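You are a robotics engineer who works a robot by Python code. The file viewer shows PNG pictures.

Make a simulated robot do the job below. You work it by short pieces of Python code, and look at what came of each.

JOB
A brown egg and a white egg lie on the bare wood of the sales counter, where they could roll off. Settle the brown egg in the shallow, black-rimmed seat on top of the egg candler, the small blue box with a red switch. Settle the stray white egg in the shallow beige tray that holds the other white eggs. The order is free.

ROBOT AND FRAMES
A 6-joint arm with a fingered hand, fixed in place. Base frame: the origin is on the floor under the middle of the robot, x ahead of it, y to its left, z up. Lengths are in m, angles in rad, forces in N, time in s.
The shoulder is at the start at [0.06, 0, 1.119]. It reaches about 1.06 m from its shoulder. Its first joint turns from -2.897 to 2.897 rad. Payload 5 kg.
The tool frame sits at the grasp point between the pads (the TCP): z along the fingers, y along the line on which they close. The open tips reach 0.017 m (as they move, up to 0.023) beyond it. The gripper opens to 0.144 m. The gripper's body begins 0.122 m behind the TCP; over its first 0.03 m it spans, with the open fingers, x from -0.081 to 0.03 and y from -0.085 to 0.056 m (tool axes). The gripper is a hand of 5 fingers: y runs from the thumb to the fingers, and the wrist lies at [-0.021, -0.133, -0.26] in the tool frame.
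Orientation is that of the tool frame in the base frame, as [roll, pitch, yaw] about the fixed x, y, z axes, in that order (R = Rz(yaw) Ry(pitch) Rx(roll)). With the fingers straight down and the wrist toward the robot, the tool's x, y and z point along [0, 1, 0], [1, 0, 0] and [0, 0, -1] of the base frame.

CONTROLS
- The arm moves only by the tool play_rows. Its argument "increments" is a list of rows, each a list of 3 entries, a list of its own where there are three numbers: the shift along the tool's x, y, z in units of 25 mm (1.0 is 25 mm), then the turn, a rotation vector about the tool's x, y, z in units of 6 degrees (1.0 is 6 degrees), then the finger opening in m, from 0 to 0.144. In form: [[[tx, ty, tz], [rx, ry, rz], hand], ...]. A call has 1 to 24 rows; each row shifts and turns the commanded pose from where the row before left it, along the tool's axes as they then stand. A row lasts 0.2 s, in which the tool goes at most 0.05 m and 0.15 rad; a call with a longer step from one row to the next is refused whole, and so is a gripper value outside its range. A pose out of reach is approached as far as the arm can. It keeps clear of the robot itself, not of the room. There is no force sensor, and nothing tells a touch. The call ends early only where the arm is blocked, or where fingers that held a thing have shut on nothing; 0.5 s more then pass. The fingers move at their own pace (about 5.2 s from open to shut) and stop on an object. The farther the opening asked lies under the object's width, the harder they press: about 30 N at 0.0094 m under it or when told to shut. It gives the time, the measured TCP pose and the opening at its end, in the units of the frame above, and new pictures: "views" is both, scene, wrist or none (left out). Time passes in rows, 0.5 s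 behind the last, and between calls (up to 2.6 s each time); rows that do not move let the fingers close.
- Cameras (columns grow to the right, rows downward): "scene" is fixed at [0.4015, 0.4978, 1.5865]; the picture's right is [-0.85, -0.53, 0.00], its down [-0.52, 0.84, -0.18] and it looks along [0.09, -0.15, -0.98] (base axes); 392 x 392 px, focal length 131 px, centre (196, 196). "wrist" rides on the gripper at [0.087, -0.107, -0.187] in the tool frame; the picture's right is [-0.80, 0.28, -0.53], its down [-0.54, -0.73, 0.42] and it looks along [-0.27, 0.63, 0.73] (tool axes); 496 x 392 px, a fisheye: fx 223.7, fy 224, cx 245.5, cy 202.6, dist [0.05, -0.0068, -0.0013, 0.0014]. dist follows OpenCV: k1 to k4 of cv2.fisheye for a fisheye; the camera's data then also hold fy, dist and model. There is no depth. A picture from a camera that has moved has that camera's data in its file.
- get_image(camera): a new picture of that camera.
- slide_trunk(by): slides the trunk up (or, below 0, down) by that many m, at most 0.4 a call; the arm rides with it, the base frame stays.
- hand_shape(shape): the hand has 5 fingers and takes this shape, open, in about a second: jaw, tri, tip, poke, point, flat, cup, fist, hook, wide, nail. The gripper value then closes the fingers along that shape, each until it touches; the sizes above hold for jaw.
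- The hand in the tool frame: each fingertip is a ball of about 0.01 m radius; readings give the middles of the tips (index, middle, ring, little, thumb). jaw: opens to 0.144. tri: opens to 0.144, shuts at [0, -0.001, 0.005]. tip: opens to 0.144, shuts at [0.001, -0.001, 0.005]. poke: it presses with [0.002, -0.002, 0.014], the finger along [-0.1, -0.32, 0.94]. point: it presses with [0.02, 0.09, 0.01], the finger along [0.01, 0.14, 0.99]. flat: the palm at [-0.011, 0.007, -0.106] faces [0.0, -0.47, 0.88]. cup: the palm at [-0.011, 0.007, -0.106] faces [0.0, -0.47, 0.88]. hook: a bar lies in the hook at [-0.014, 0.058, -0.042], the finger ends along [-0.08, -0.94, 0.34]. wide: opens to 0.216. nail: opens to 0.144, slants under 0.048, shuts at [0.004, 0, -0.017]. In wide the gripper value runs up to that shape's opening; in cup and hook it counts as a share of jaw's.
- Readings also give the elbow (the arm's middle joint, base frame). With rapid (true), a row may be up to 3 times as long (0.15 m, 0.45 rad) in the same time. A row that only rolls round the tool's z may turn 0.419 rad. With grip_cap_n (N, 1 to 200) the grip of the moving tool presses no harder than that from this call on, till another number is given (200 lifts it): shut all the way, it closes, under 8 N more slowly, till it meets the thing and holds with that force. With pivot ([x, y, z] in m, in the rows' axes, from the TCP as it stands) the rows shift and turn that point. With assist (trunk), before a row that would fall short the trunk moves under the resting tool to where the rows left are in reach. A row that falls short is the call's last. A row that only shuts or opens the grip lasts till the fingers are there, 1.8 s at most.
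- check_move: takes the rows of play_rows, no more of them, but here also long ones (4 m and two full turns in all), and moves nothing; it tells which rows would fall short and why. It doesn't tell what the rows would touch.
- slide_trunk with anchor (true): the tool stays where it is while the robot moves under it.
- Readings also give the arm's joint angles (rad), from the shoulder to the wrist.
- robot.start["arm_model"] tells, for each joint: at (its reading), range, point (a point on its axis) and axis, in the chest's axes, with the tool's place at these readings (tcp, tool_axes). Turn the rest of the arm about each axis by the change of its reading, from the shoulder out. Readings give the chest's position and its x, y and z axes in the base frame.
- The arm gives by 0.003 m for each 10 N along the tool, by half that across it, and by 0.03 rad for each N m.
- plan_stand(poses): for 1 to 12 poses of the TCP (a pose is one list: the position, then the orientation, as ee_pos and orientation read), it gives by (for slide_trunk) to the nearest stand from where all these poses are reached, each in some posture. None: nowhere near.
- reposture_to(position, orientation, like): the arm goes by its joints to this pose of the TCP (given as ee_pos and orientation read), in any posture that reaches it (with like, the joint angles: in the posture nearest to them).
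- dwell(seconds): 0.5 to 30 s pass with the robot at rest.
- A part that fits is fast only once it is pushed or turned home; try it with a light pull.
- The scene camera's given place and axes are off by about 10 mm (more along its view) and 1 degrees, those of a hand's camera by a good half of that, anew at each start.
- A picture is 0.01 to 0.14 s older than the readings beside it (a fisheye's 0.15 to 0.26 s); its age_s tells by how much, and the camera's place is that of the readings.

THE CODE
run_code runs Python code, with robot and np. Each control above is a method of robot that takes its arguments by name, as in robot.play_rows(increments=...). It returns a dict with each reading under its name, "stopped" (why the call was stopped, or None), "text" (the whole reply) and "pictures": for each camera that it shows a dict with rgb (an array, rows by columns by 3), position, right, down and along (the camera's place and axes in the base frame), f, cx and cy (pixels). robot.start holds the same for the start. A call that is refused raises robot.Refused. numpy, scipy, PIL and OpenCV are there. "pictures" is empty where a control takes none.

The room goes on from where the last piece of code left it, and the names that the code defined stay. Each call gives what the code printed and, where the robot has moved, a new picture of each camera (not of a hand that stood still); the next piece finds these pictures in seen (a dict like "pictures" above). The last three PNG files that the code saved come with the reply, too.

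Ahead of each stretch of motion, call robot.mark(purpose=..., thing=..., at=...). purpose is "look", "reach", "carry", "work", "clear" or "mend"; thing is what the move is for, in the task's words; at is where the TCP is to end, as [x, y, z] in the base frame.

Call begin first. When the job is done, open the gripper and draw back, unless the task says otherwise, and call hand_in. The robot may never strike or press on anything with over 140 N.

Request:
begin()

```text
The code runs in /workdir/runs/start0.
t: 0.0
ee_pos: [0.5293, 0.098, 1.1264]
orientation: [3.14, -0.001, 1.57]
finger_gap: 0.1438
shape: jaw
fingertips: [[0.009, 0.0811, 0.0048], [-0.0163, 0.0821, 0.0058], [-0.0387, 0.0833, -0.0008], [-0.0609, 0.0802, -0.0257], [0.0004, -0.0835, 0.003]]
joint angles: [-0.222, -0.281, 0.0, 2.149, -0.415, 0.757, 0.157]
elbow: [0.0009, -0.0149, 1.4678]
trunk travel left (down, up): [-0.528, 0.062]
chest position: [0.0013, 0.0006, 1.1182]
chest axes: [[1.0, 0.0, -0.0004], [0.0, 1.0, -0.0006], [0.0004, 0.0006, 1.0]]
at 0 s; pictures: scene, wrist
```

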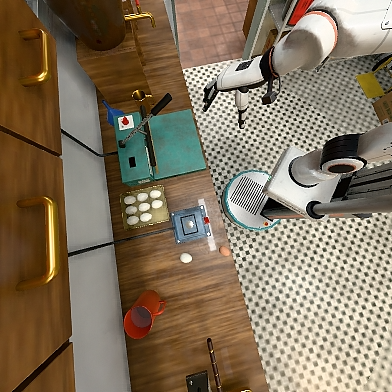

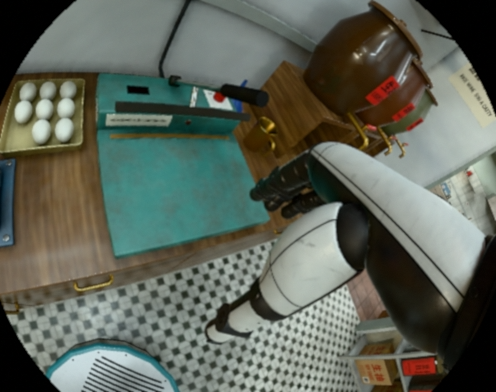

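```python
import numpy as np, cv2
from PIL import Image
s=robot.start
for k,v in s.items():
    if k!='pictures': print(k,':',v)
for c,p in s['pictures'].items():
    print(c,{k:v for k,v in p.items() if k!='rgb'})
im=s['pictures']['scene']['rgb']
Image.fromarray(im).resize((1176,1176),Image.LANCZOS).save('a.png')
Image.fromarray(im[170:290,110:250]).resize((1260,1080),Image.BICUBIC).save('b.png')
Image.fromarray(s['pictures']['wrist']['rgb']).resize((1240,980),Image.LANCZOS).save('c.png')
```

```text
stopped : None
text : t: 0.0
ee_pos: [0.5293, 0.098, 1.1264]
orientation: [3.14, -0.001, 1.57]
finger_gap: 0.1438
shape: jaw
fingertips: [[0.009, 0.0811, 0.0048], [-0.0163, 0.0821, 0.0058], [-0.0387, 0.0833, -0.0008], [-0.0609, 0.0802, -0.0257], [0.0004, -0.0835, 0.003]]
joint angles: [-0.222, -0.281, 0.0, 2.149, -0.415, 0.757, 0.157]
elbow: [0.0009, -0.0149, 1.4678]
trunk travel left (down, up): [-0.528, 0.062]
chest position: [0.0013, 0.0006, 1.1182]
chest axes: [[1.0, 0.0, -0.0004], [0.0, 1.0, -0.0006], [0.0004, 0.0006, 1.0]]
t : 0.0
ee_pos : [0.5293, 0.098, 1.1264]
orientation : [3.14, -0.001, 1.57]
finger_gap : 0.1438
shape : jaw
fingertips : [[0.009, 0.0811, 0.0048], [-0.0163, 0.0821, 0.0058], [-0.0387, 0.0833, -0.0008], [-0.0609, 0.0802, -0.0257], [0.0004, -0.0835, 0.003]]
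joint angles : [-0.222, -0.281, 0.0, 2.149, -0.415, 0.757, 0.157]
elbow : [0.0009, -0.0149, 1.4678]
trunk travel left (down, up) : [-0.528, 0.062]
chest position : [0.0013, 0.0006, 1.1182]
chest axes : [[1.0, 0.0, -0.0004], [0.0, 1.0, -0.0006], [0.0004, 0.0006, 1.0]]
arm_model : {'at': [-0.22183, -0.28047, 0.0, 2.14833, -0.41574, 0.75695, 0.15743], 'range': [[-2.86234, 2.86234], [-1.46608, 2.05949], [0.0, 0.0], [0.03491, 2.56563], [-2.86234, 2.86234], [-2.86234, 2.86234], [-3.00197, 3.00197]], 'point': [[0.0596, -0.0005, -0.1714], [0.0596, -0.0006, 0.0003], [0.0309, -0.0072, 0.1022], [0.0006, -0.0141, 0.351], [0.1342, 0.016, 0.3501], [0.3945, 0.0748, 0.2685], [0.4366, 0.0748, 0.2127]], 'axis': [[0.0004, 0.0006, -1.0], [-0.22, 0.9755, 0.0005], [0.0, 0.0, 0.0], [-0.22, 0.9755, 0.0005], [0.9329, 0.2106, -0.2922], [0.1926, 0.8558, -0.4802], [0.6021, 0.001, -0.7984]], 'slides': [False, False, False, False, False, False, False], 'tcp': [0.5279, 0.0964, 0.0084], 'tool_axes': [[-0.0002, 1.0, 0.0011], [1.0, 0.0002, 0.0004], [0.0004, 0.0011, -1.0]]}
scene {'position': array([0.4015, 0.4978, 1.5865]), 'right': array([-0.8502, -0.5265,  0.    ]), 'down': array([-0.5182,  0.8368, -0.1768]), 'along': array([ 0.0931, -0.1503, -0.9842]), 'f': 131.4, 'cx': 196.0, 'cy': 196.0, 'age_s': 0.108}
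wrist {'position': array([0.4215, 0.1856, 1.3122]), 'right': array([ 0.286 , -0.7963,  0.533 ]), 'down': array([-0.7262, -0.5431, -0.4216]), 'along': array([ 0.6252, -0.2664, -0.7336]), 'f': 223.7, 'cx': 245.5, 'cy': 202.6, 'fy': 224.0, 'dist': array([ 0.05  , -0.0068, -0.0013,  0.0014]), 'model': 'fisheye', 'age_s': 0.247}
at 0 s; pictures: a.png, b.png, c.png
```

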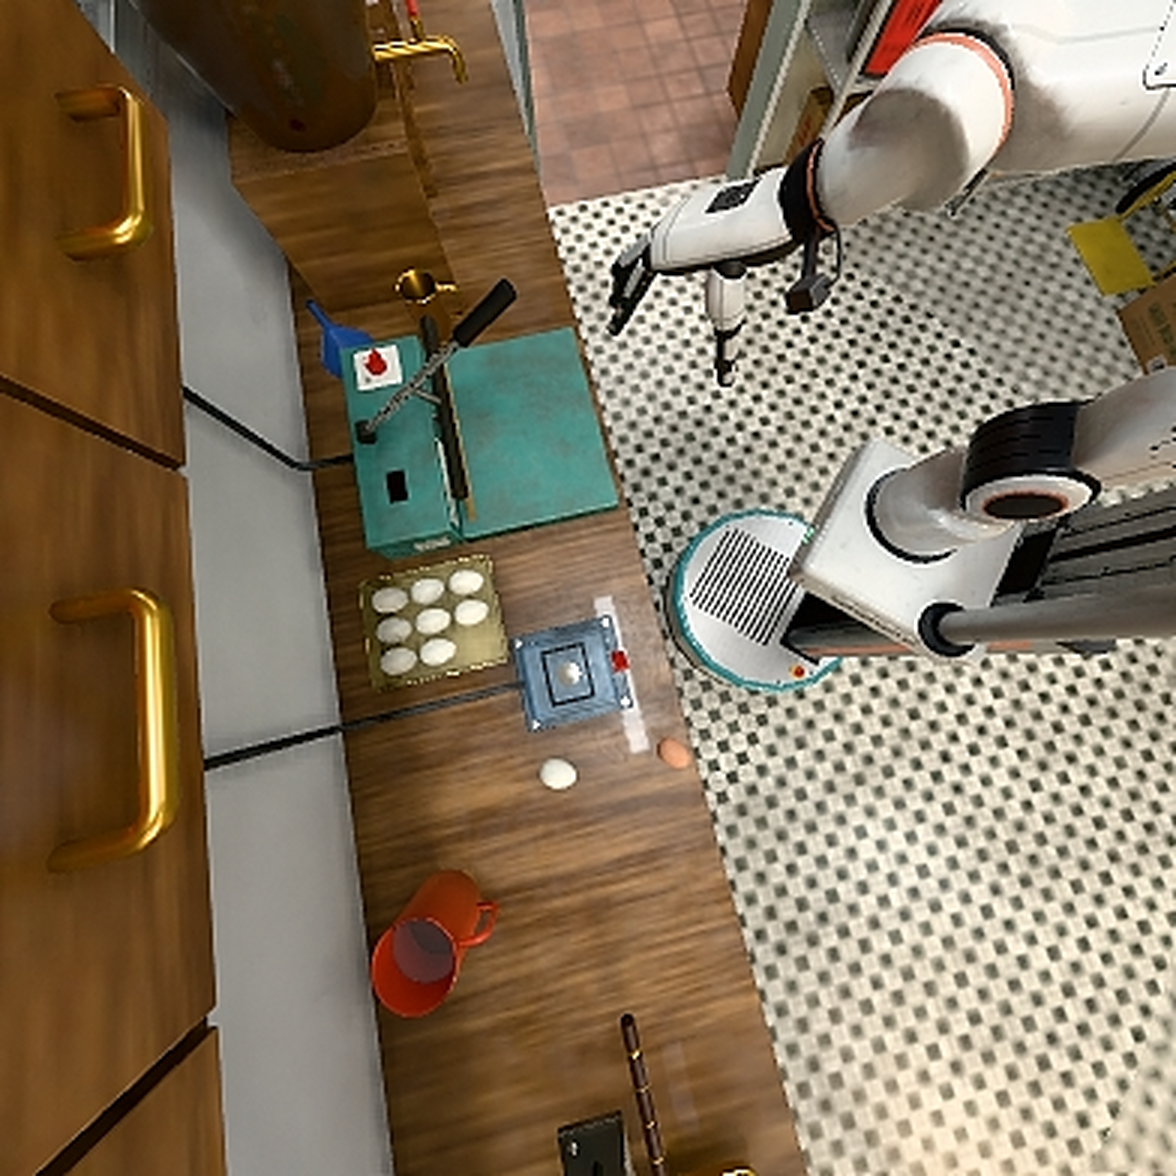

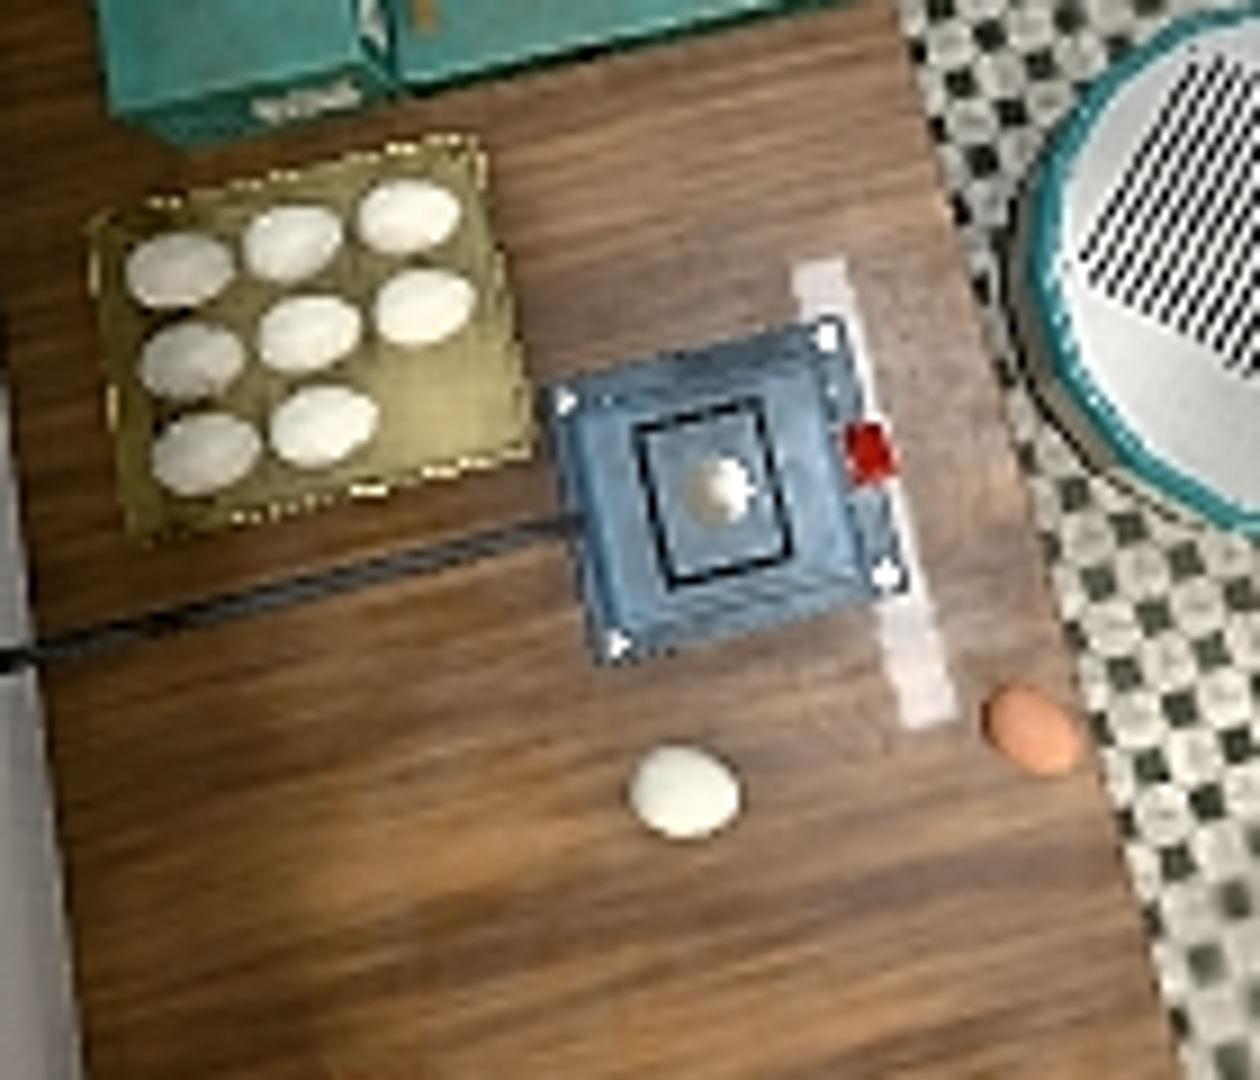

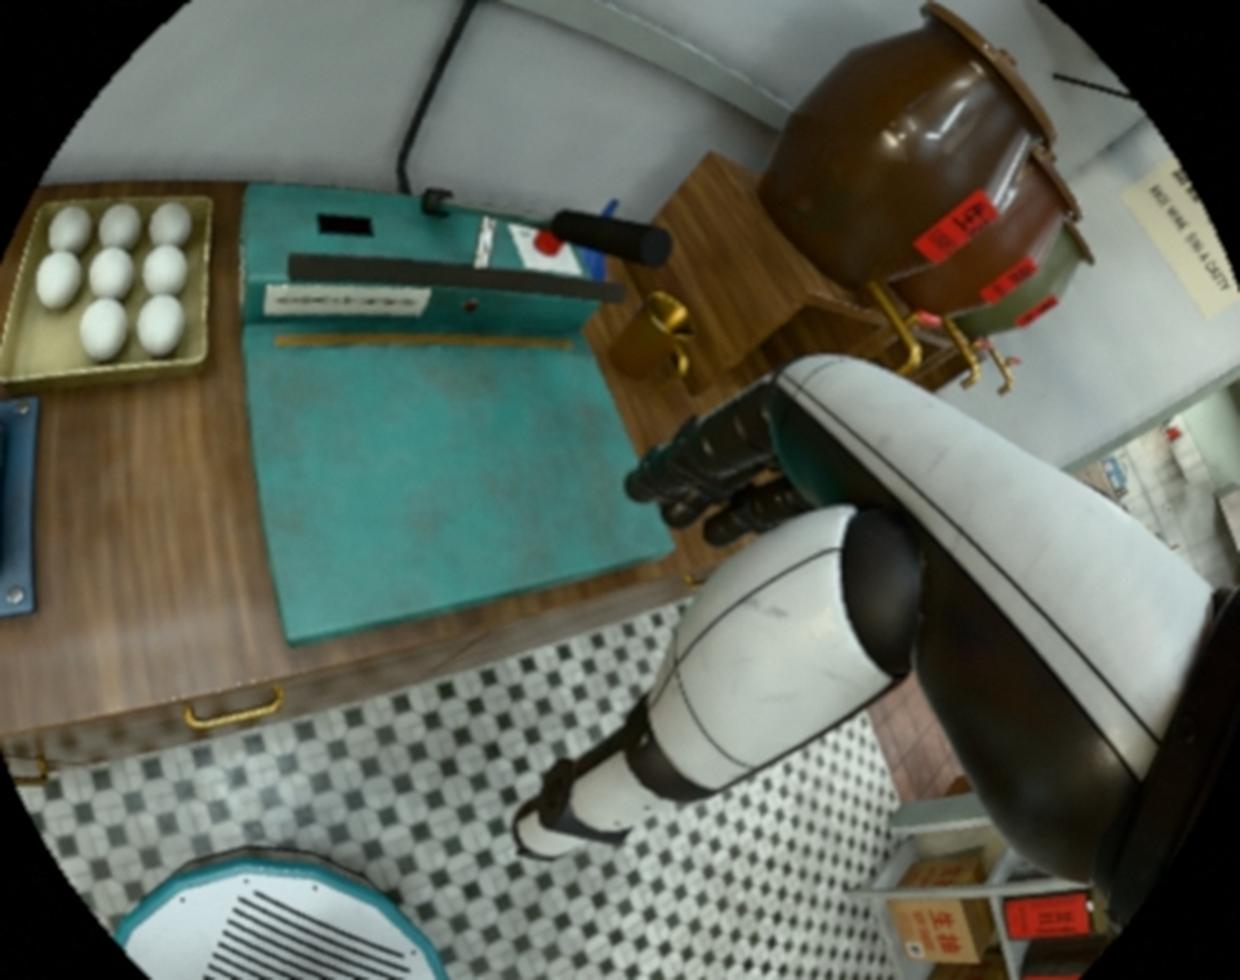

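```python
from scipy.spatial.transform import Rotation as Rot
np.set_printoptions(precision=4,suppress=True)
def ray(p,u,v):
    if p.get('model')=='fisheye':
        x=(u-p['cx'])/p['f']; y=(v-p['cy'])/p['fy']
        td=np.hypot(x,y); k=p['dist']; th=td
        for _ in range(30):
            f=th*(1+k[0]*th**2+k[1]*th**4+k[2]*th**6+k[3]*th**8)-td
            df=1+3*k[0]*th**2+5*k[1]*th**4+7*k[2]*th**6+9*k[3]*th**8
            th-=f/df
        d=np.array([np.sin(th)*x/max(td,1e-9),np.sin(th)*y/max(td,1e-9),np.cos(th)])
    else:
        d=np.array([(u-p['cx'])/p['f'],(v-p['cy'])/p['f'],1.])
    d=d[0]*np.array(p['right'])+d[1]*np.array(p['down'])+d[2]*np.array(p['along'])
    return np.array(p['position']),d/np.linalg.norm(d)
def proj(p,X):
    X=np.atleast_2d(X)-np.array(p['position'])
    x=X@np.array(p['right']);y=X@np.array(p['down']);z=X@np.array(p['along'])
    if p.get('model')=='fisheye':
        r=np.hypot(x,y); th=np.arctan2(r,z);k=p['dist']
        td=th*(1+k[0]*th**2+k[1]*th**4+k[2]*th**6+k[3]*th**8)
        return np.stack([p['cx']+p['f']*td*x/r,p['cy']+p['fy']*td*y/r],1)
    return np.stack([p['cx']+p['f']*x/z,p['cy']+p['f']*y/z],1)
def tri(rays):
    A=np.zeros((3,3));b=np.zeros(3)
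    for o,d in rays:
        M=np.eye(3)-np.outer(d,d);A+=M;b+=M@o
    X=np.linalg.solve(A,b)
    return X,[float(np.linalg.norm(np.cross(X-o,d))) for o,d in rays]
def onz(p,u,v,z):
    o,d=ray(p,u,v);return o+d*(z-o[2])/d[2]
S0=s['pictures']['scene'];W0=s['pictures']['wrist']
def sb(x,y): return (110+x/9-0.5,170+y/9-0.5)
def sa(x,y): return (x/3-0.5,y/3-0.5)
def wc(x,y): return (x/2.5-0.5,y/2.5-0.5)
pairs={'e1':(sb(409,216),wc(161,325)),'e2':(sb(425,307),wc(104,329)),'e3':(sb(293,243),wc(165,270)),'e4':(sb(310,333),wc(112,273)),'e5':(sb(324,426),wc(59,280)),
'e6':(sb(180,270),wc(171,225)),'e7':(sb(193,360),wc(120,227)),'e8':(sb(206,453),wc(70,230)),
'plateFL':(sa(617,503),wc(290,640)),'plateFR':(sa(572,327),wc(673,548)),'screw1':(sb(566,402),wc(23,409)),'screw2':(sb(828,335),wc(15,596)),
'blackwin':(sa(398,486),wc(345,224)),'knob':(sa(375,363),wc(547,241)),'handle':(sa(508,288),wc(655,246))}
for k,(a,b) in pairs.items():
    X,e=tri([ray(S0,*a),ray(W0,*b)]);print(k,X,np.round(e,4))
for z in (0.84,0.86,0.88,0.9):
    print(z,'white',onz(S0,*sb(685,792),z),'brown',onz(S0,*sb(1033,730),z),'seat',onz(S0,*sb(715,492),z))
```

```text
e1 [0.6673 0.4966 0.8784] [0.0003 0.0003]
e2 [0.6288 0.5374 0.8761] [0.0007 0.0007]
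e3 [0.7175 0.5473 0.8795] [0. 0.]
e4 [0.6782 0.5863 0.8785] [0.0011 0.0011]
e5 [0.6403 0.628  0.8726] [0.0006 0.0006]
e6 [0.7671 0.5967 0.8786] [0.0008 0.0008]
e7 [0.7278 0.6365 0.878 ] [0.0006 0.0006]
e8 [0.6889 0.6766 0.8771] [0.0007 0.0007]
plateFL [0.509  0.2248 0.8897] [0.0012 0.0012]
plateFR [ 0.7797 -0.0461  0.8941] [0.0025 0.0025]
screw1 [0.5275 0.5407 0.864 ] [0.0012 0.0012]
screw2 [0.4129 0.4233 0.8712] [0.0005 0.0005]
blackwin [0.839  0.4202 0.9465] [0.0007 0.0007]
knob [1.0071 0.2544 0.9567] [0.003 0.003]
handle [0.7253 0.167  1.1698] [0.0031 0.0031]
0.84 white [0.344  0.6958 0.84  ] brown [0.1861 0.5572 0.84  ] seat [0.4217 0.5397 0.84  ]
0.86 white [0.3455 0.6905 0.86  ] brown [0.1918 0.5556 0.86  ] seat [0.4212 0.5386 0.86  ]
0.88 white [0.3471 0.6852 0.88  ] brown [0.1976 0.554  0.88  ] seat [0.4206 0.5374 0.88  ]
0.9 white [0.3486 0.6799 0.9   ] brown [0.2034 0.5524 0.9   ] seat [0.4201 0.5363 0.9   ]
at 0 s; pictures: none, as the robot has not moved
```

```python
from PIL import ImageDraw
def topdown(p,z,x0,x1,y0,y1,res=0.0005,grid=0.05):
    xs=np.arange(x1,x0,-res);ys=np.arange(y1,y0,-res)
    YY,XX=np.meshgrid(ys,xs)
    uv=proj(p,np.stack([XX.ravel(),YY.ravel(),np.full(XX.size,z)],1)).astype(np.float32)
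    out=cv2.remap(np.ascontiguousarray(p['rgb']),uv[:,0].reshape(XX.shape),uv[:,1].reshape(XX.shape),cv2.INTER_CUBIC)
    I=Image.fromarray(out);d=ImageDraw.Draw(I)
    for x in np.arange(np.ceil(x0/grid)*grid,x1,grid):
        r=(x1-x)/res;d.line([(0,r),(I.width,r)],fill=(0,255,255),width=1);d.text((2,r),'x%.2f'%x,fill=(255,255,0))
    for y in np.arange(np.ceil(y0/grid)*grid,y1,grid):
        c=(y1-y)/res;d.line([(c,0),(c,I.height)],fill=(0,255,255),width=1);d.text((c+2,2),'y%.2f'%y,fill=(255,255,0))
    return I
ims=[robot.get_image(camera='scene')['pictures']['scene']['rgb'].astype(float) for _ in range(4)]
print([np.abs(i-ims[0]).mean() for i in ims])
SA=dict(S0);SA['rgb']=np.mean(ims+[S0['rgb'].astype(float)],0).round().astype(np.uint8)
topdown(SA,0.877,0.1,0.85,0.33,0.93,res=0.0006).save('a.png')
Image.fromarray(SA['rgb'][235:275,170:240]).resize((1260,720),Image.BICUBIC).save('b.png')
Image.fromarray(SA['rgb'][195:255,160:220]).resize((1080,1080),Image.BICUBIC).save('c.png')
```

```text
[np.float64(0.0), np.float64(0.8051007392753019), np.float64(0.8054955400527558), np.float64(0.8036516902679439)]
at 0 s; pictures: a.png, b.png, c.png
```

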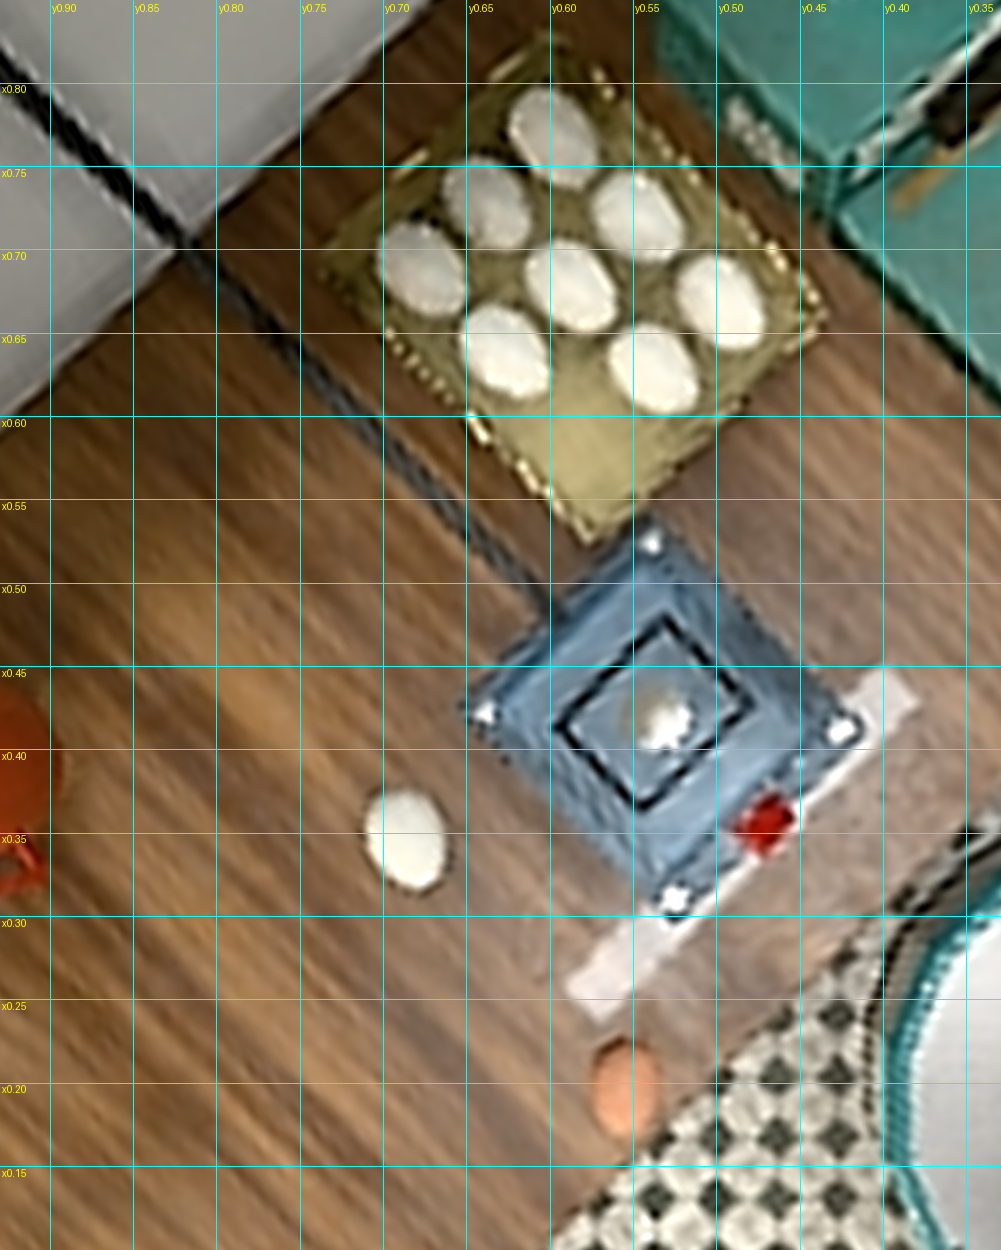

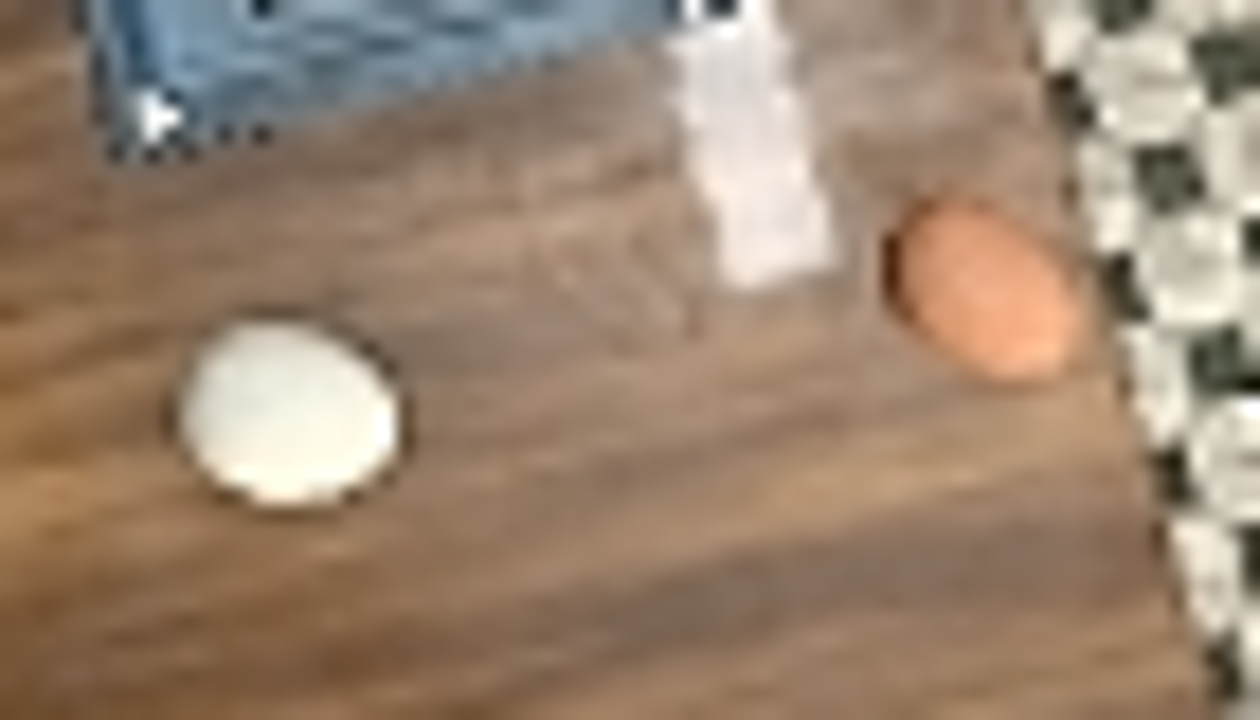

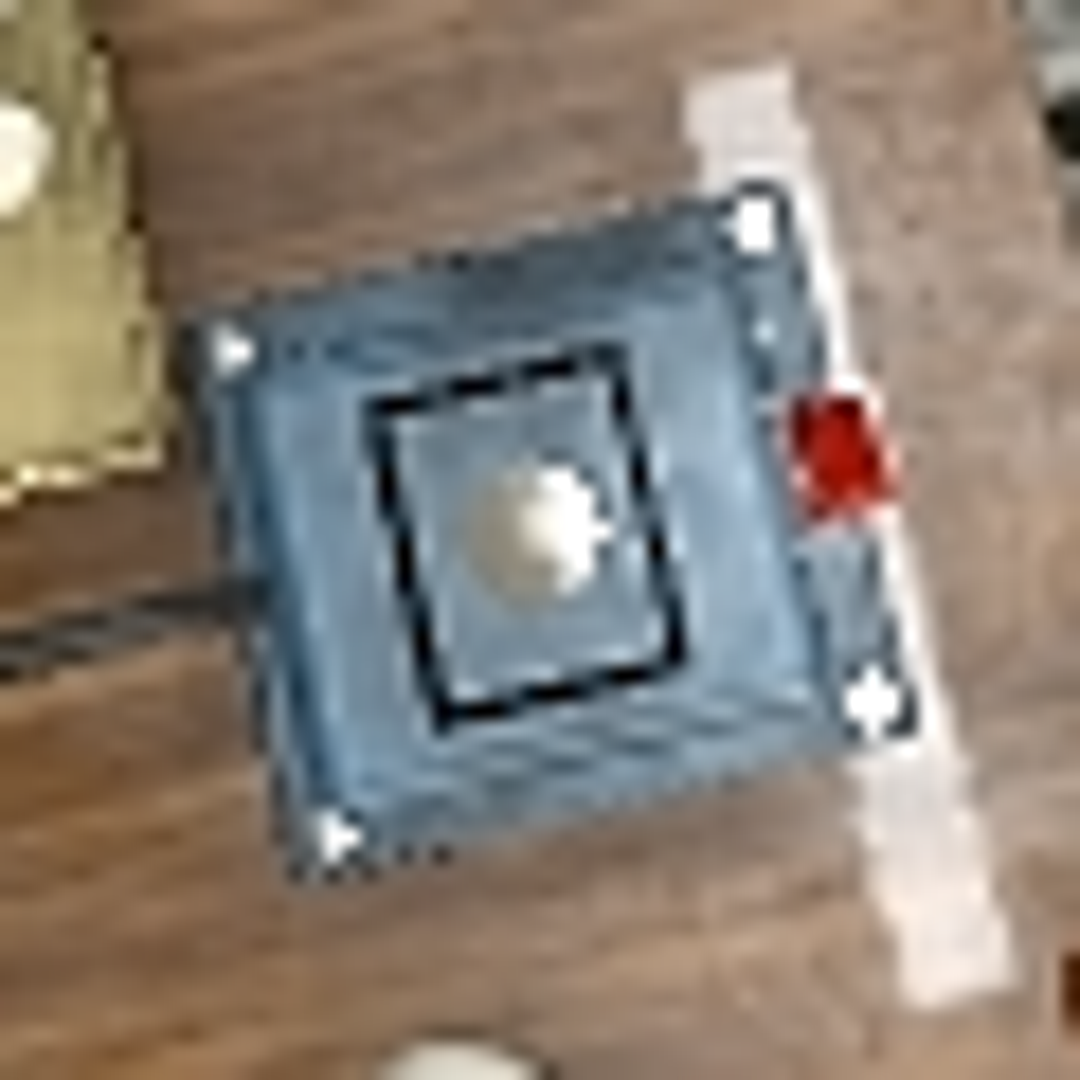

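```python
def Rh(head_deg,tilt_deg=0):
    R=Rot.from_euler('xyz',[np.pi,0,np.pi/2+np.radians(head_deg)])
    return R*Rot.from_rotvec([np.radians(tilt_deg),0,0])
def pose_of(r): return np.array(r['ee_pos']),Rot.from_euler('xyz',r['orientation'])
def bez(P,t):
    P=[np.array(p,float) for p in P]
    while len(P)>1: P=[(1-t)*a+t*b for a,b in zip(P[:-1],P[1:])]
    return P[0]
def path(p0,R0,ctrl,R1,n,rot_span=(0,1),ease=True):
    ts=np.linspace(0,1,400);pts=np.array([bez([p0]+list(ctrl),t) for t in ts])
    L=np.r_[0,np.cumsum(np.linalg.norm(np.diff(pts,axis=0),axis=1))]+np.linspace(0,1e-9,400)
    rv=(R0.inv()*R1).as_rotvec();out=[]
    for i in range(1,n+1):
        u=i/n;sg=(1-np.cos(np.pi*u))/2 if ease else u
        p=np.array([np.interp(sg*L[-1],L,pts[:,k]) for k in range(3)])
        w=np.clip((u-rot_span[0])/(rot_span[1]-rot_span[0]),0,1);w=(1-np.cos(np.pi*w))/2
        out.append((p,R0*Rot.from_rotvec(rv*w)))
    return out
def rows_of(p0,R0,poses,g):
    rows=[];p,R=p0,R0
    gs=g if hasattr(g,'__len__') else [g]*len(poses)
    for (q,Q),gg in zip(poses,gs):
        rows.append([list(map(float,R.inv().apply(q-p)/0.025)),list(map(float,(R.inv()*Q).as_rotvec()/np.radians(6))),float(gg)]);p,R=q,Q
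    return rows
def P6(p,R): return list(map(float,p))+list(map(float,R.as_euler('xyz')))
print(robot.plan_stand(poses=[P6([0.197,0.554,0.885],Rh(90)),P6([0.197,0.554,1.0],Rh(90)),P6([0.42,0.537,0.96],Rh(44)),P6([0.347,0.686,0.885],Rh(108)),P6([0.59,0.577,0.885],Rh(44)),P6([0.59,0.577,0.885],Rh(90)),P6([0.59,0.577,0.885],Rh(134))])['text'])
p0,R0=pose_of(s)
poses=[(np.array([0.197,0.554,0.99]),Rh(90)),(np.array([0.197,0.554,0.885]),Rh(90)),(np.array([0.197,0.554,1.02]),Rh(90)),(np.array([0.42,0.537,1.02]),Rh(44)),(np.array([0.42,0.537,0.95]),Rh(44)),(np.array([0.347,0.686,1.0]),Rh(108)),(np.array([0.347,0.686,0.885]),Rh(108)),(np.array([0.59,0.577,1.0]),Rh(90)),(np.array([0.59,0.577,0.885]),Rh(90)),(np.array([0.59,0.577,0.885]),Rh(134))]
print(robot.check_move(increments=rows_of(p0,R0,poses,0.08))['text'])
```

```text
by: None
would fall short: row 10 (row 10: the arm is stretched; short by 0.001 m and 0.279 rad; no clear posture reaches the last pose from here; it does with the tool turned by [0.367, -0.384, 0.0] rad about the base axes; with assist the robot looks for a place from which the rows are in reach)
fingertips at the last pose, as now bent (base frame): [[0.525, 0.628, 0.88], [0.543, 0.646, 0.879], [0.558, 0.663, 0.885], [0.576, 0.676, 0.911], [0.646, 0.516, 0.882]]
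at 0 s; pictures: scene, wrist
```

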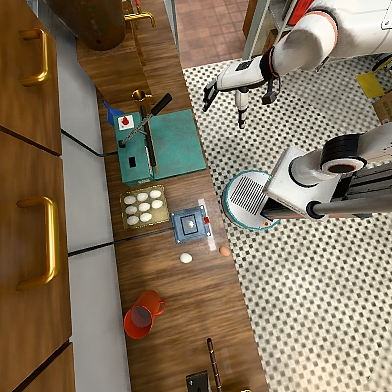

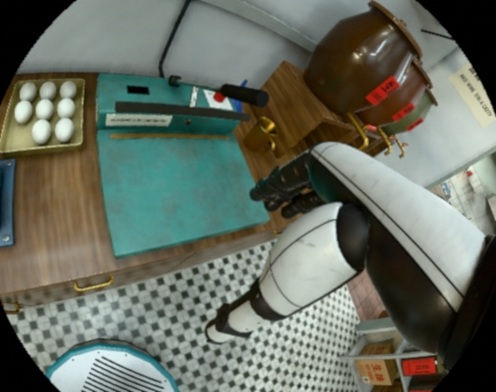

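```python
LOG=[(s,W0)]
robot.mark(purpose='reach',thing='brown egg',at=[0.197,0.554,0.885])
r=robot.hand_shape(shape='tri');print(r['text'])
CP,CR=pose_of(s)
def go(poses,g,views='both',**kw):
    global CP,CR
    rows=rows_of(CP,CR,poses,g)
    r=robot.play_rows(increments=rows,views=views,**kw)
    CP,CR=poses[-1]
    p,R=pose_of(r)
    print(r['text']);print('stopped',r['stopped'],'err',p-CP,np.degrees((CR.inv()*R).as_rotvec()))
    return r
poses=path(CP,CR,[[0.46,0.36,1.11],[0.21,0.54,1.07],[0.197,0.554,0.975]],Rh(90),22)
print(max(np.linalg.norm(x[0])*0.025 for x in rows_of(CP,CR,poses,0.08)))
r=go(poses,np.linspace(0.14,0.08,22))
```

```text
t: 0.9
ee_pos: [0.5273, 0.0988, 1.1269]
orientation: [3.14, 0.001, 1.57]
finger_gap: 0.1424
shape: tri
fingertips: [[0.0112, 0.081, 0.0043], [-0.0137, 0.082, 0.0068], [-0.0367, -0.0098, -0.0748], [-0.0525, -0.0134, -0.0783], [0.0004, -0.0835, 0.003]]
joint angles: [-0.223, -0.283, 0.0, 2.149, -0.419, 0.761, 0.161]
elbow: [0.0009, -0.0149, 1.4678]
trunk travel left (down, up): [-0.528, 0.062]
chest position: [0.0013, 0.0006, 1.1182]
chest axes: [[1.0, 0.0, -0.0003], [0.0, 1.0, -0.0006], [0.0003, 0.0006, 1.0]]
0.04354687036511921
t: 6.5
ee_pos: [0.1964, 0.5519, 0.9752]
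orientation: [3.14, 0.0, 3.141]
finger_gap: 0.0792
shape: tri
fingertips: [[0.012, 0.0499, 0.006], [-0.0117, 0.0498, 0.0052], [-0.036, -0.0103, -0.0782], [-0.0519, -0.0119, -0.0867], [0.0001, -0.0506, 0.004]]
joint angles: [-1.211, 0.175, 0.0, 2.068, 0.557, 0.407, -1.021]
elbow: [0.0945, 0.0965, 1.4573]
joints allow a turn about the tool's z of: [0.0, -1.745]
trunk travel left (down, up): [-0.528, 0.062]
chest position: [0.0003, 0.0023, 1.1179]
chest axes: [[1.0, 0.0, 0.0], [0.0, 1.0, -0.0016], [0.0, 0.0016, 1.0]]
stopped None err [-0.0006 -0.0021  0.0002] [-0.0913 -0.      0.034 ]
at 6 s; pictures: scene, wrist
```

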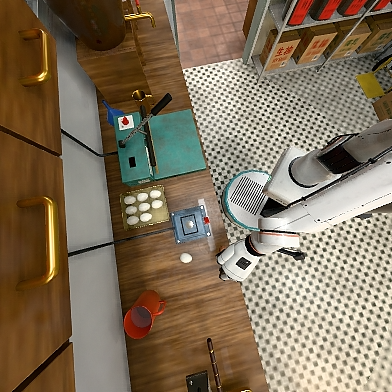

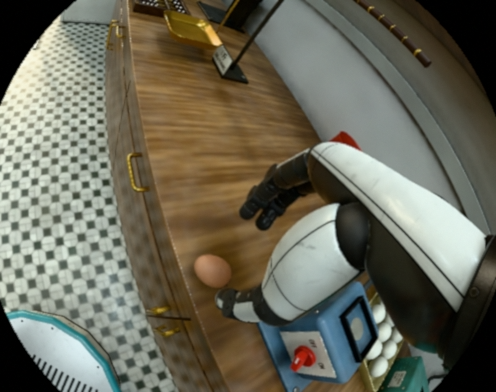

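```python
g=robot.get_image(camera='wrist');W1=g['pictures']['wrist'];r1=r;S1=seen['scene']
print(g['text']);print({k:v for k,v in W1.items() if k!='rgb'})
def crop(p,x0,y0,x1,y1,k,name,pts=None):
    I=Image.fromarray(p['rgb'][y0:y1,x0:x1]).resize(((x1-x0)*k,(y1-y0)*k),Image.BICUBIC);d=ImageDraw.Draw(I)
    if pts is not None:
        for u,v in pts:
            x=(u+0.5-x0)*k;y=(v+0.5-y0)*k;d.ellipse([x-2,y-2,x+2,y+2],fill=(0,255,0))
    I.save(name)
def tips(r):
    p,R=pose_of(r);return p+R.apply(np.array(r['fingertips']))
crop(W1,170,180,320,330,8,'a.png',proj(W1,np.vstack([tips(r1),[[0.197,0.554,0.877]]])))
crop(W1,250,270,420,392,8,'b.png')
crop(S1,190,210,310,300,10,'c.png',proj(S1,tips(r1)))
```

```text
taken
{'position': array([0.1078, 0.4458, 1.1621]), 'right': array([0.7972, 0.281 , 0.5343]), 'down': array([ 0.5406, -0.7263, -0.4246]), 'along': array([ 0.2688,  0.6273, -0.7309]), 'f': 223.7, 'cx': 245.5, 'cy': 202.6, 'fy': 224.0, 'dist': array([ 0.05  , -0.0068, -0.0013,  0.0014]), 'model': 'fisheye', 'age_s': 0.247}
at 6 s; pictures: a.png, b.png, c.png
```

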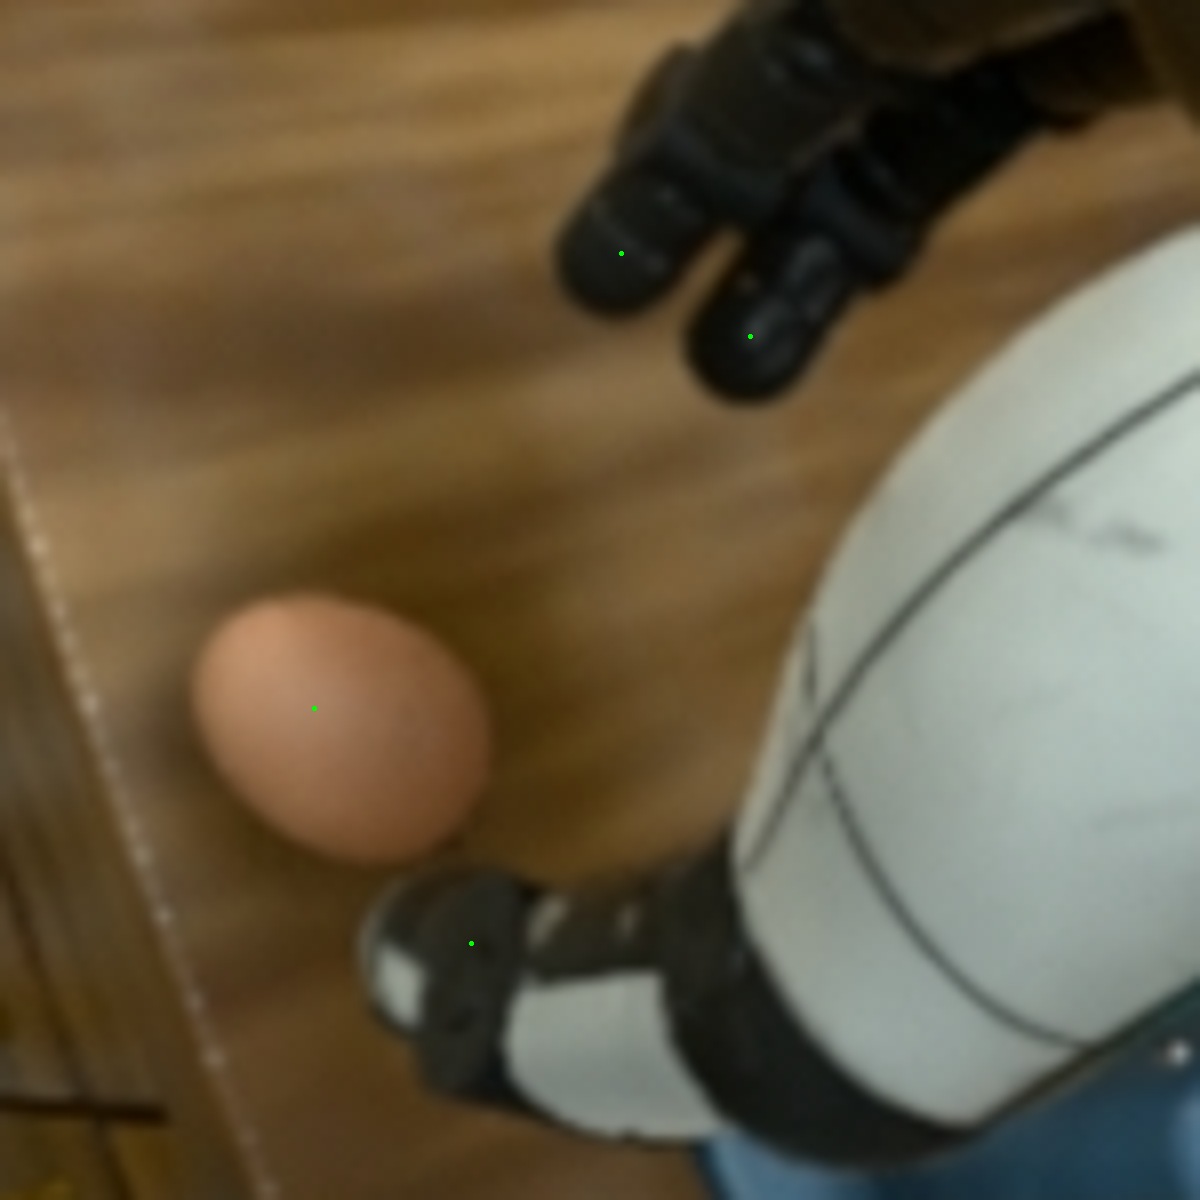

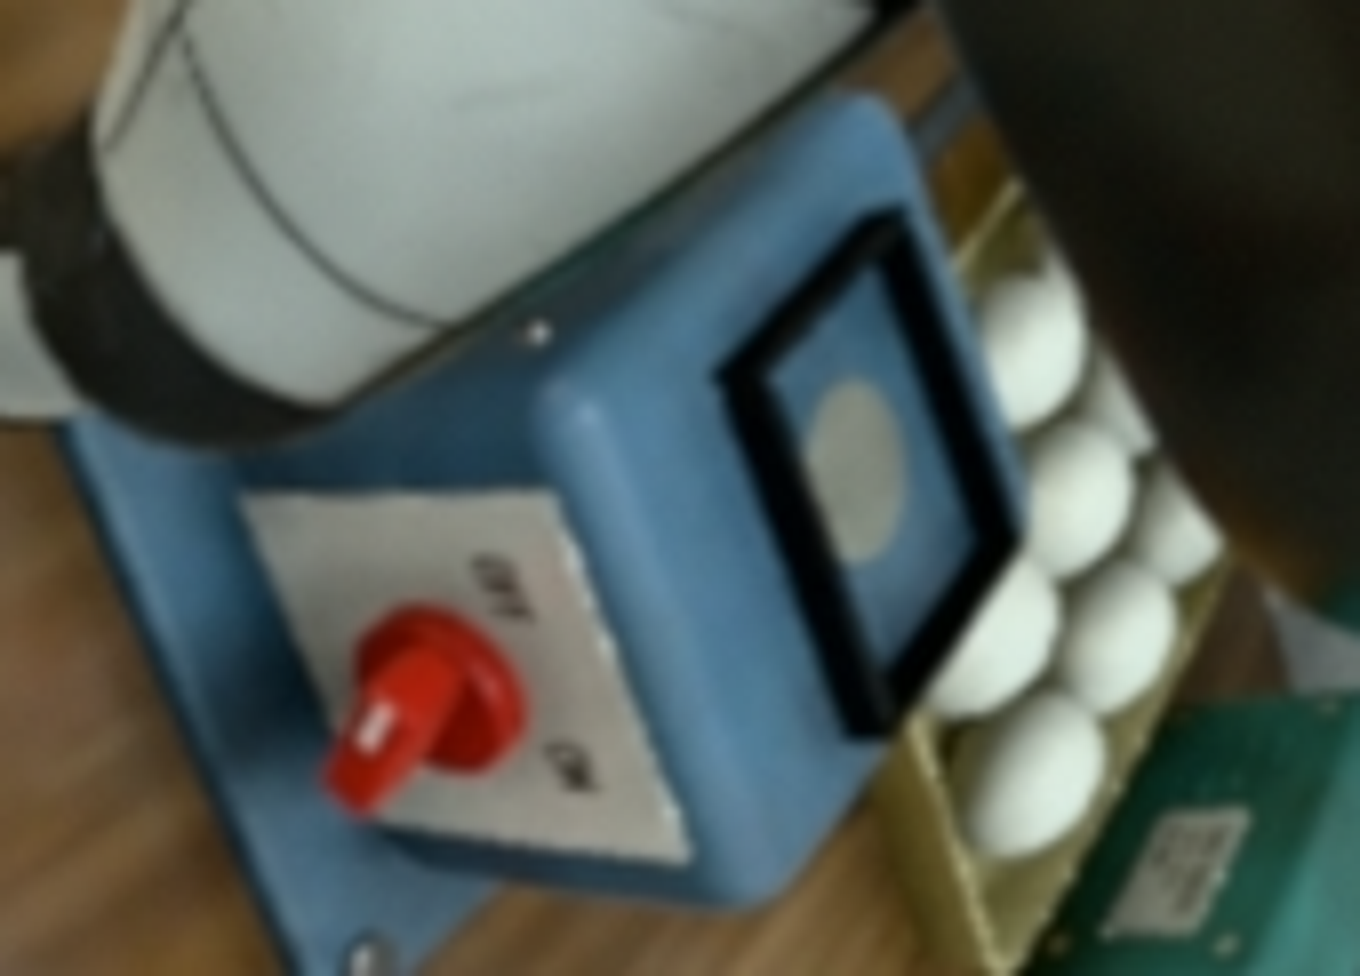

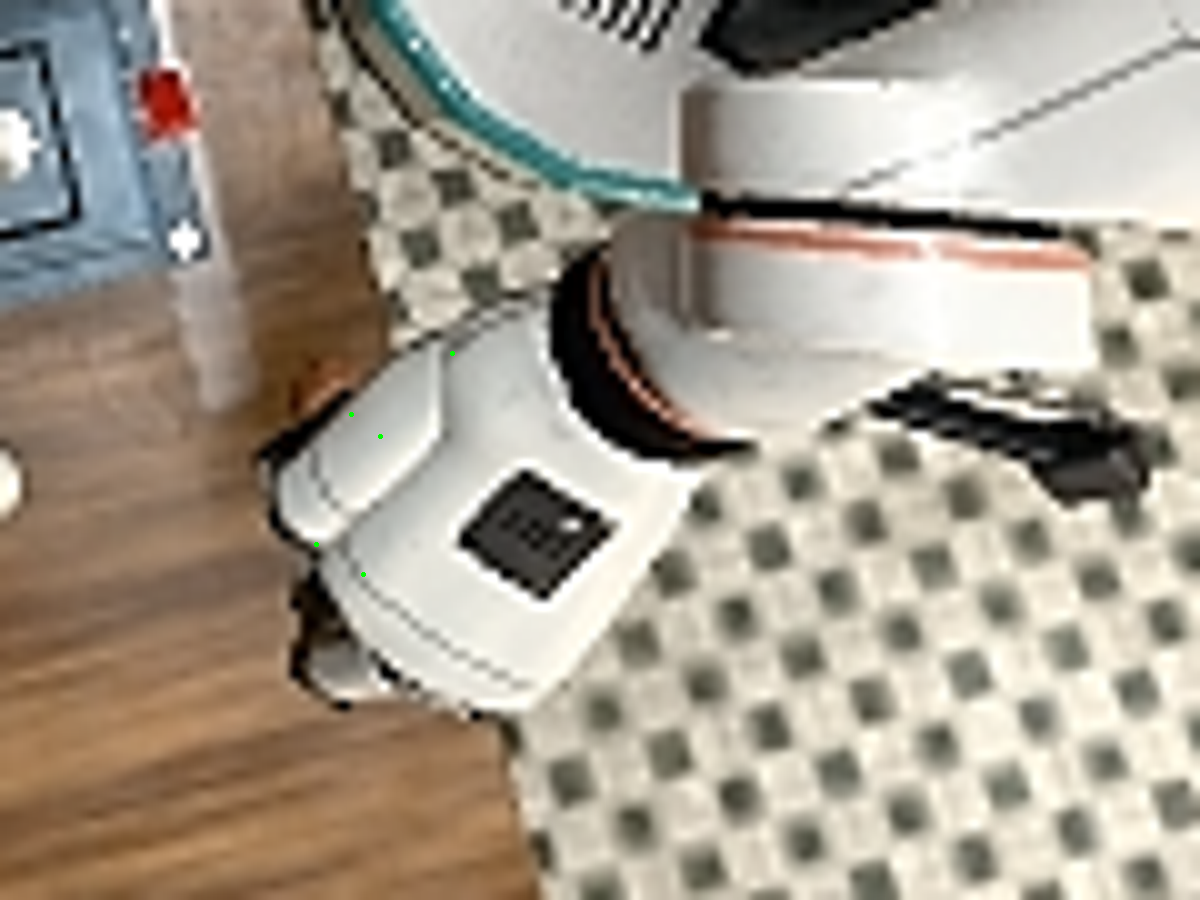

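```python
from scipy.optimize import least_squares
def cc(x0,y0,k): return lambda x,y:(x0+x/k-0.5,y0+y/k-0.5)
w1a=cc(170,180,8);w1b=cc(250,270,8);sc=cc(160,195,18);sb2=cc(170,235,18)
def adj(p,d):
    A=np.stack([p['right'],p['down'],p['along']],1)
    q=dict(p);q['position']=np.array(p['position'])+A@d[:3];B=A@Rot.from_rotvec(d[3:]).as_matrix()
    q['right'],q['down'],q['along']=B.T;return q
CAM={'S':S0,'W0':W0,'W1':W1}
OBS={k:{'S':a,'W0':b} for k,(a,b) in pairs.items() if k not in('handle','knob')}
OBS['e1']['W1']=w1b(1035,775);OBS['e3']['W1']=w1b(1120,638);OBS['e4']['W1']=w1b(1073,498);OBS['screw2']['W1']=w1b(374,964)
OBS['lens']={'S':sc(528,535),'W1':w1b(855,470)}
OBS['rFR']={'S':sc(373,408),'W1':w1b(1012,533)};OBS['rNR']={'S':sc(613,355),'W1':w1b(885,728)}
OBS['rNL']={'S':sc(680,657),'W1':w1b(748,380)};OBS['rFL']={'S':sc(445,720),'W1':w1b(895,222)}
OBS['label']={'S':sb(307,105),'W1':w1b(1177,873)}
OBS['brown']={'S':sb2(988,290),'W1':w1a(342,728)}
KNOWN=[('W1',tips(r1)[0],w1a(616,258)),('W1',tips(r1)[1],w1a(748,343))]
def ba():
    names=list(OBS);X0=np.array([tri([ray(CAM[c],*uv) for c,uv in OBS[n].items()])[0] for n in names])
    def cams(x): return {c:adj(p,x[:6] if c[0]=='S' else x[6:12]) for c,p in CAM.items()}
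    def f(x):
        C=cams(x);res=[x[:3]/np.array([.01,.01,.015]),x[3:6]/np.radians(0.8),x[6:9]/0.005,x[9:12]/np.radians(0.5)]
        for n,X in zip(names,x[12:].reshape(-1,3)):
            for c,uv in OBS[n].items(): res.append((proj(C[c],X)[0]-uv)/(0.35 if c[0]=='S' else 0.6))
        for c,X,uv in KNOWN: res.append((proj(C[c],X)[0]-uv)/1.0)
        return np.concatenate(res)
    o=least_squares(f,np.r_[np.zeros(12),X0.ravel()]);C=cams(o.x)
    sd=np.sqrt(np.diag(np.linalg.inv(o.jac.T@o.jac)))
    print('cost',o.cost,'S',o.x[:3],np.degrees(o.x[3:6]),'W',o.x[6:9],np.degrees(o.x[9:12]))
    PT=dict(zip(names,o.x[12:].reshape(-1,3)))
    for i,n in enumerate(names): print(n,PT[n],'raw',X0[i],'sd',sd[12+3*i:15+3*i],[round(float(np.linalg.norm(proj(C[c],PT[n])[0]-uv)),1) for c,uv in OBS[n].items()])
    return C,PT,o.x[:6],o.x[6:12]
C,PT,dS,dW=ba()
```

```text
cost 4.113753850257638 S [0.0021 0.0006 0.0072] [-0.013 -0.509  0.5  ] W [0.0011 0.0003 0.0002] [ 0.2466 -0.0972  0.2282]
e1 [0.6685 0.4974 0.8822] raw [0.6654 0.4955 0.8843] sd [0.0065 0.0029 0.0066] [0.1, 0.2, 0.2]
e2 [0.6305 0.5376 0.8801] raw [0.6288 0.5374 0.8761] sd [0.0063 0.0036 0.0073] [0.1, 0.1]
e3 [0.7179 0.5468 0.8848] raw [0.7147 0.5451 0.8865] sd [0.0072 0.0034 0.0066] [0.0, 0.1, 0.1]
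e4 [0.6795 0.5865 0.8833] raw [0.6761 0.5845 0.8848] sd [0.0069 0.0037 0.0065] [0.2, 0.3, 0.4]
e5 [0.6417 0.6269 0.8782] raw [0.6403 0.628  0.8726] sd [0.0068 0.0046 0.0073] [0.0, 0.0]
e6 [0.7668 0.595  0.8853] raw [0.7671 0.5967 0.8786] sd [0.0081 0.0044 0.0073] [0.1, 0.2]
e7 [0.728  0.6345 0.8847] raw [0.7278 0.6365 0.878 ] sd [0.0078 0.0047 0.0073] [0.0, 0.0]
e8 [0.6896 0.6743 0.8839] raw [0.6889 0.6766 0.8771] sd [0.0075 0.0052 0.0073] [0.0, 0.0]
plateFL [0.5114 0.2267 0.8829] raw [0.509  0.2248 0.8897] sd [0.0043 0.0014 0.0089] [0.2, 0.2]
plateFR [ 0.777  -0.0415  0.8968] raw [ 0.7797 -0.0461  0.8941] sd [0.0096 0.0066 0.0116] [0.0, 0.0]
screw1 [0.5302 0.5417 0.8668] raw [0.5275 0.5407 0.864 ] sd [0.0054 0.0037 0.0075] [0.1, 0.1]
screw2 [0.4154 0.4266 0.8679] raw [0.4131 0.424  0.871 ] sd [0.0039 0.0021 0.0067] [0.2, 0.3, 0.2]
blackwin [0.8371 0.4197 0.9514] raw [0.839  0.4202 0.9465] sd [0.0083 0.0029 0.0067] [0.0, 0.0]
lens [0.4227 0.5343 0.9619] raw [0.4187 0.5326 0.9653] sd [0.0044 0.0029 0.0053] [0.1, 0.1]
rFR [0.4723 0.5295 0.971 ] raw [0.4689 0.5275 0.9739] sd [0.0048 0.0028 0.0052] [0.4, 0.4]
rNR [0.4276 0.4845 0.9715] raw [0.424  0.483  0.9747] sd [0.0043 0.0025 0.0052] [0.0, 0.0]
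rNL [0.3743 0.5391 0.969 ] raw [0.37   0.5373 0.9727] sd [0.004  0.003  0.0051] [0.1, 0.1]
rFL [0.4163 0.5824 0.9716] raw [0.4122 0.5806 0.9748] sd [0.0045 0.0033 0.0051] [0.1, 0.1]
label [0.7552 0.4717 0.8956] raw [0.7508 0.4713 0.9003] sd [0.008  0.0029 0.0071] [0.2, 0.3]
brown [0.2035 0.5561 0.8741] raw [0.1995 0.5517 0.8854] sd [0.0026 0.004  0.0075] [0.3, 0.2]
at 6 s; pictures: none, as the robot has not moved
```

```python
from scipy.ndimage import map_coordinates,gaussian_filter
def outline(p,c,rmin,rmax,feat,n=72):
    F=gaussian_filter(feat(p['rgb'].astype(float)),0.5);out=[]
    for a in np.linspace(0,2*np.pi,n,endpoint=False):
        rr=np.arange(rmin,rmax,0.1);v=map_coordinates(F,[c[1]+rr*np.sin(a),c[0]+rr*np.cos(a)],order=3)
        i=np.argmin(np.gradient(v));out.append((c[0]+rr[i]*np.cos(a),c[1]+rr[i]*np.sin(a)))
    return np.array(out)
def ell_res(p,pts,c,a,b,yaw):
    M=np.diag([1/a,1/b,1/b])@Rot.from_euler('z',-yaw).as_matrix();res=[]
    for u,v in pts:
        o,d=ray(p,u,v);o=M@(o-c);d=M@d;d/=np.linalg.norm(d);res.append((np.linalg.norm(np.cross(o,d))-1)*b)
    return np.array(res)
fb=lambda I:I[...,0]+0.5*I[...,2]
ob1=outline(W1,w1a(342,728),11,24,fb);obs=outline(SA,sb2(988,290),2.5,7.5,lambda I:I[...,0]*1.0-0.3*I[...,2],36)
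crop(W1,180,240,250,305,14,'a.png',ob1);crop(SA,214,240,236,262,40,'b.png',obs)
for z in (0.872,0.878,0.884):
    o=least_squares(lambda x:ell_res(C['W1'],ob1,np.array([x[0],x[1],z]),x[2],x[3],x[4])*1e3,[0.2,0.555,0.029,0.021,0],loss='soft_l1',f_scale=0.4);print(z,o.x,np.degrees(o.x[4]),o.cost)
    o=least_squares(lambda x:ell_res(C['S'],obs,np.array([x[0],x[1],z]),x[2],x[3],x[4])*1e3,[0.2,0.555,0.029,0.021,0],loss='soft_l1',f_scale=0.6);print('  S',o.x,np.degrees(o.x[4]),o.cost)
```

```text
0.872 [ 0.2048  0.557   0.028   0.0216 -0.0525] -3.0053167203832043 4.5065554460308705
  S [ 0.2013  0.558   0.0267  0.018  -0.021 ] -1.2040540046217851 18.063020697208618
0.878 [ 0.2028  0.5547  0.0274  0.0211 -0.0525] -3.0057059211661388 4.357675654303971
  S [ 0.203   0.5574  0.0264  0.0179 -0.0208] -1.1924481332395704 17.880948146258888
0.884 [ 0.2008  0.5524  0.0268  0.0207 -0.0525] -3.006169742512886 4.210072434613699
  S [ 0.2046  0.5569  0.0262  0.0177 -0.0206] -1.1805842678559462 17.69901568162295
at 6 s; pictures: a.png, b.png
```

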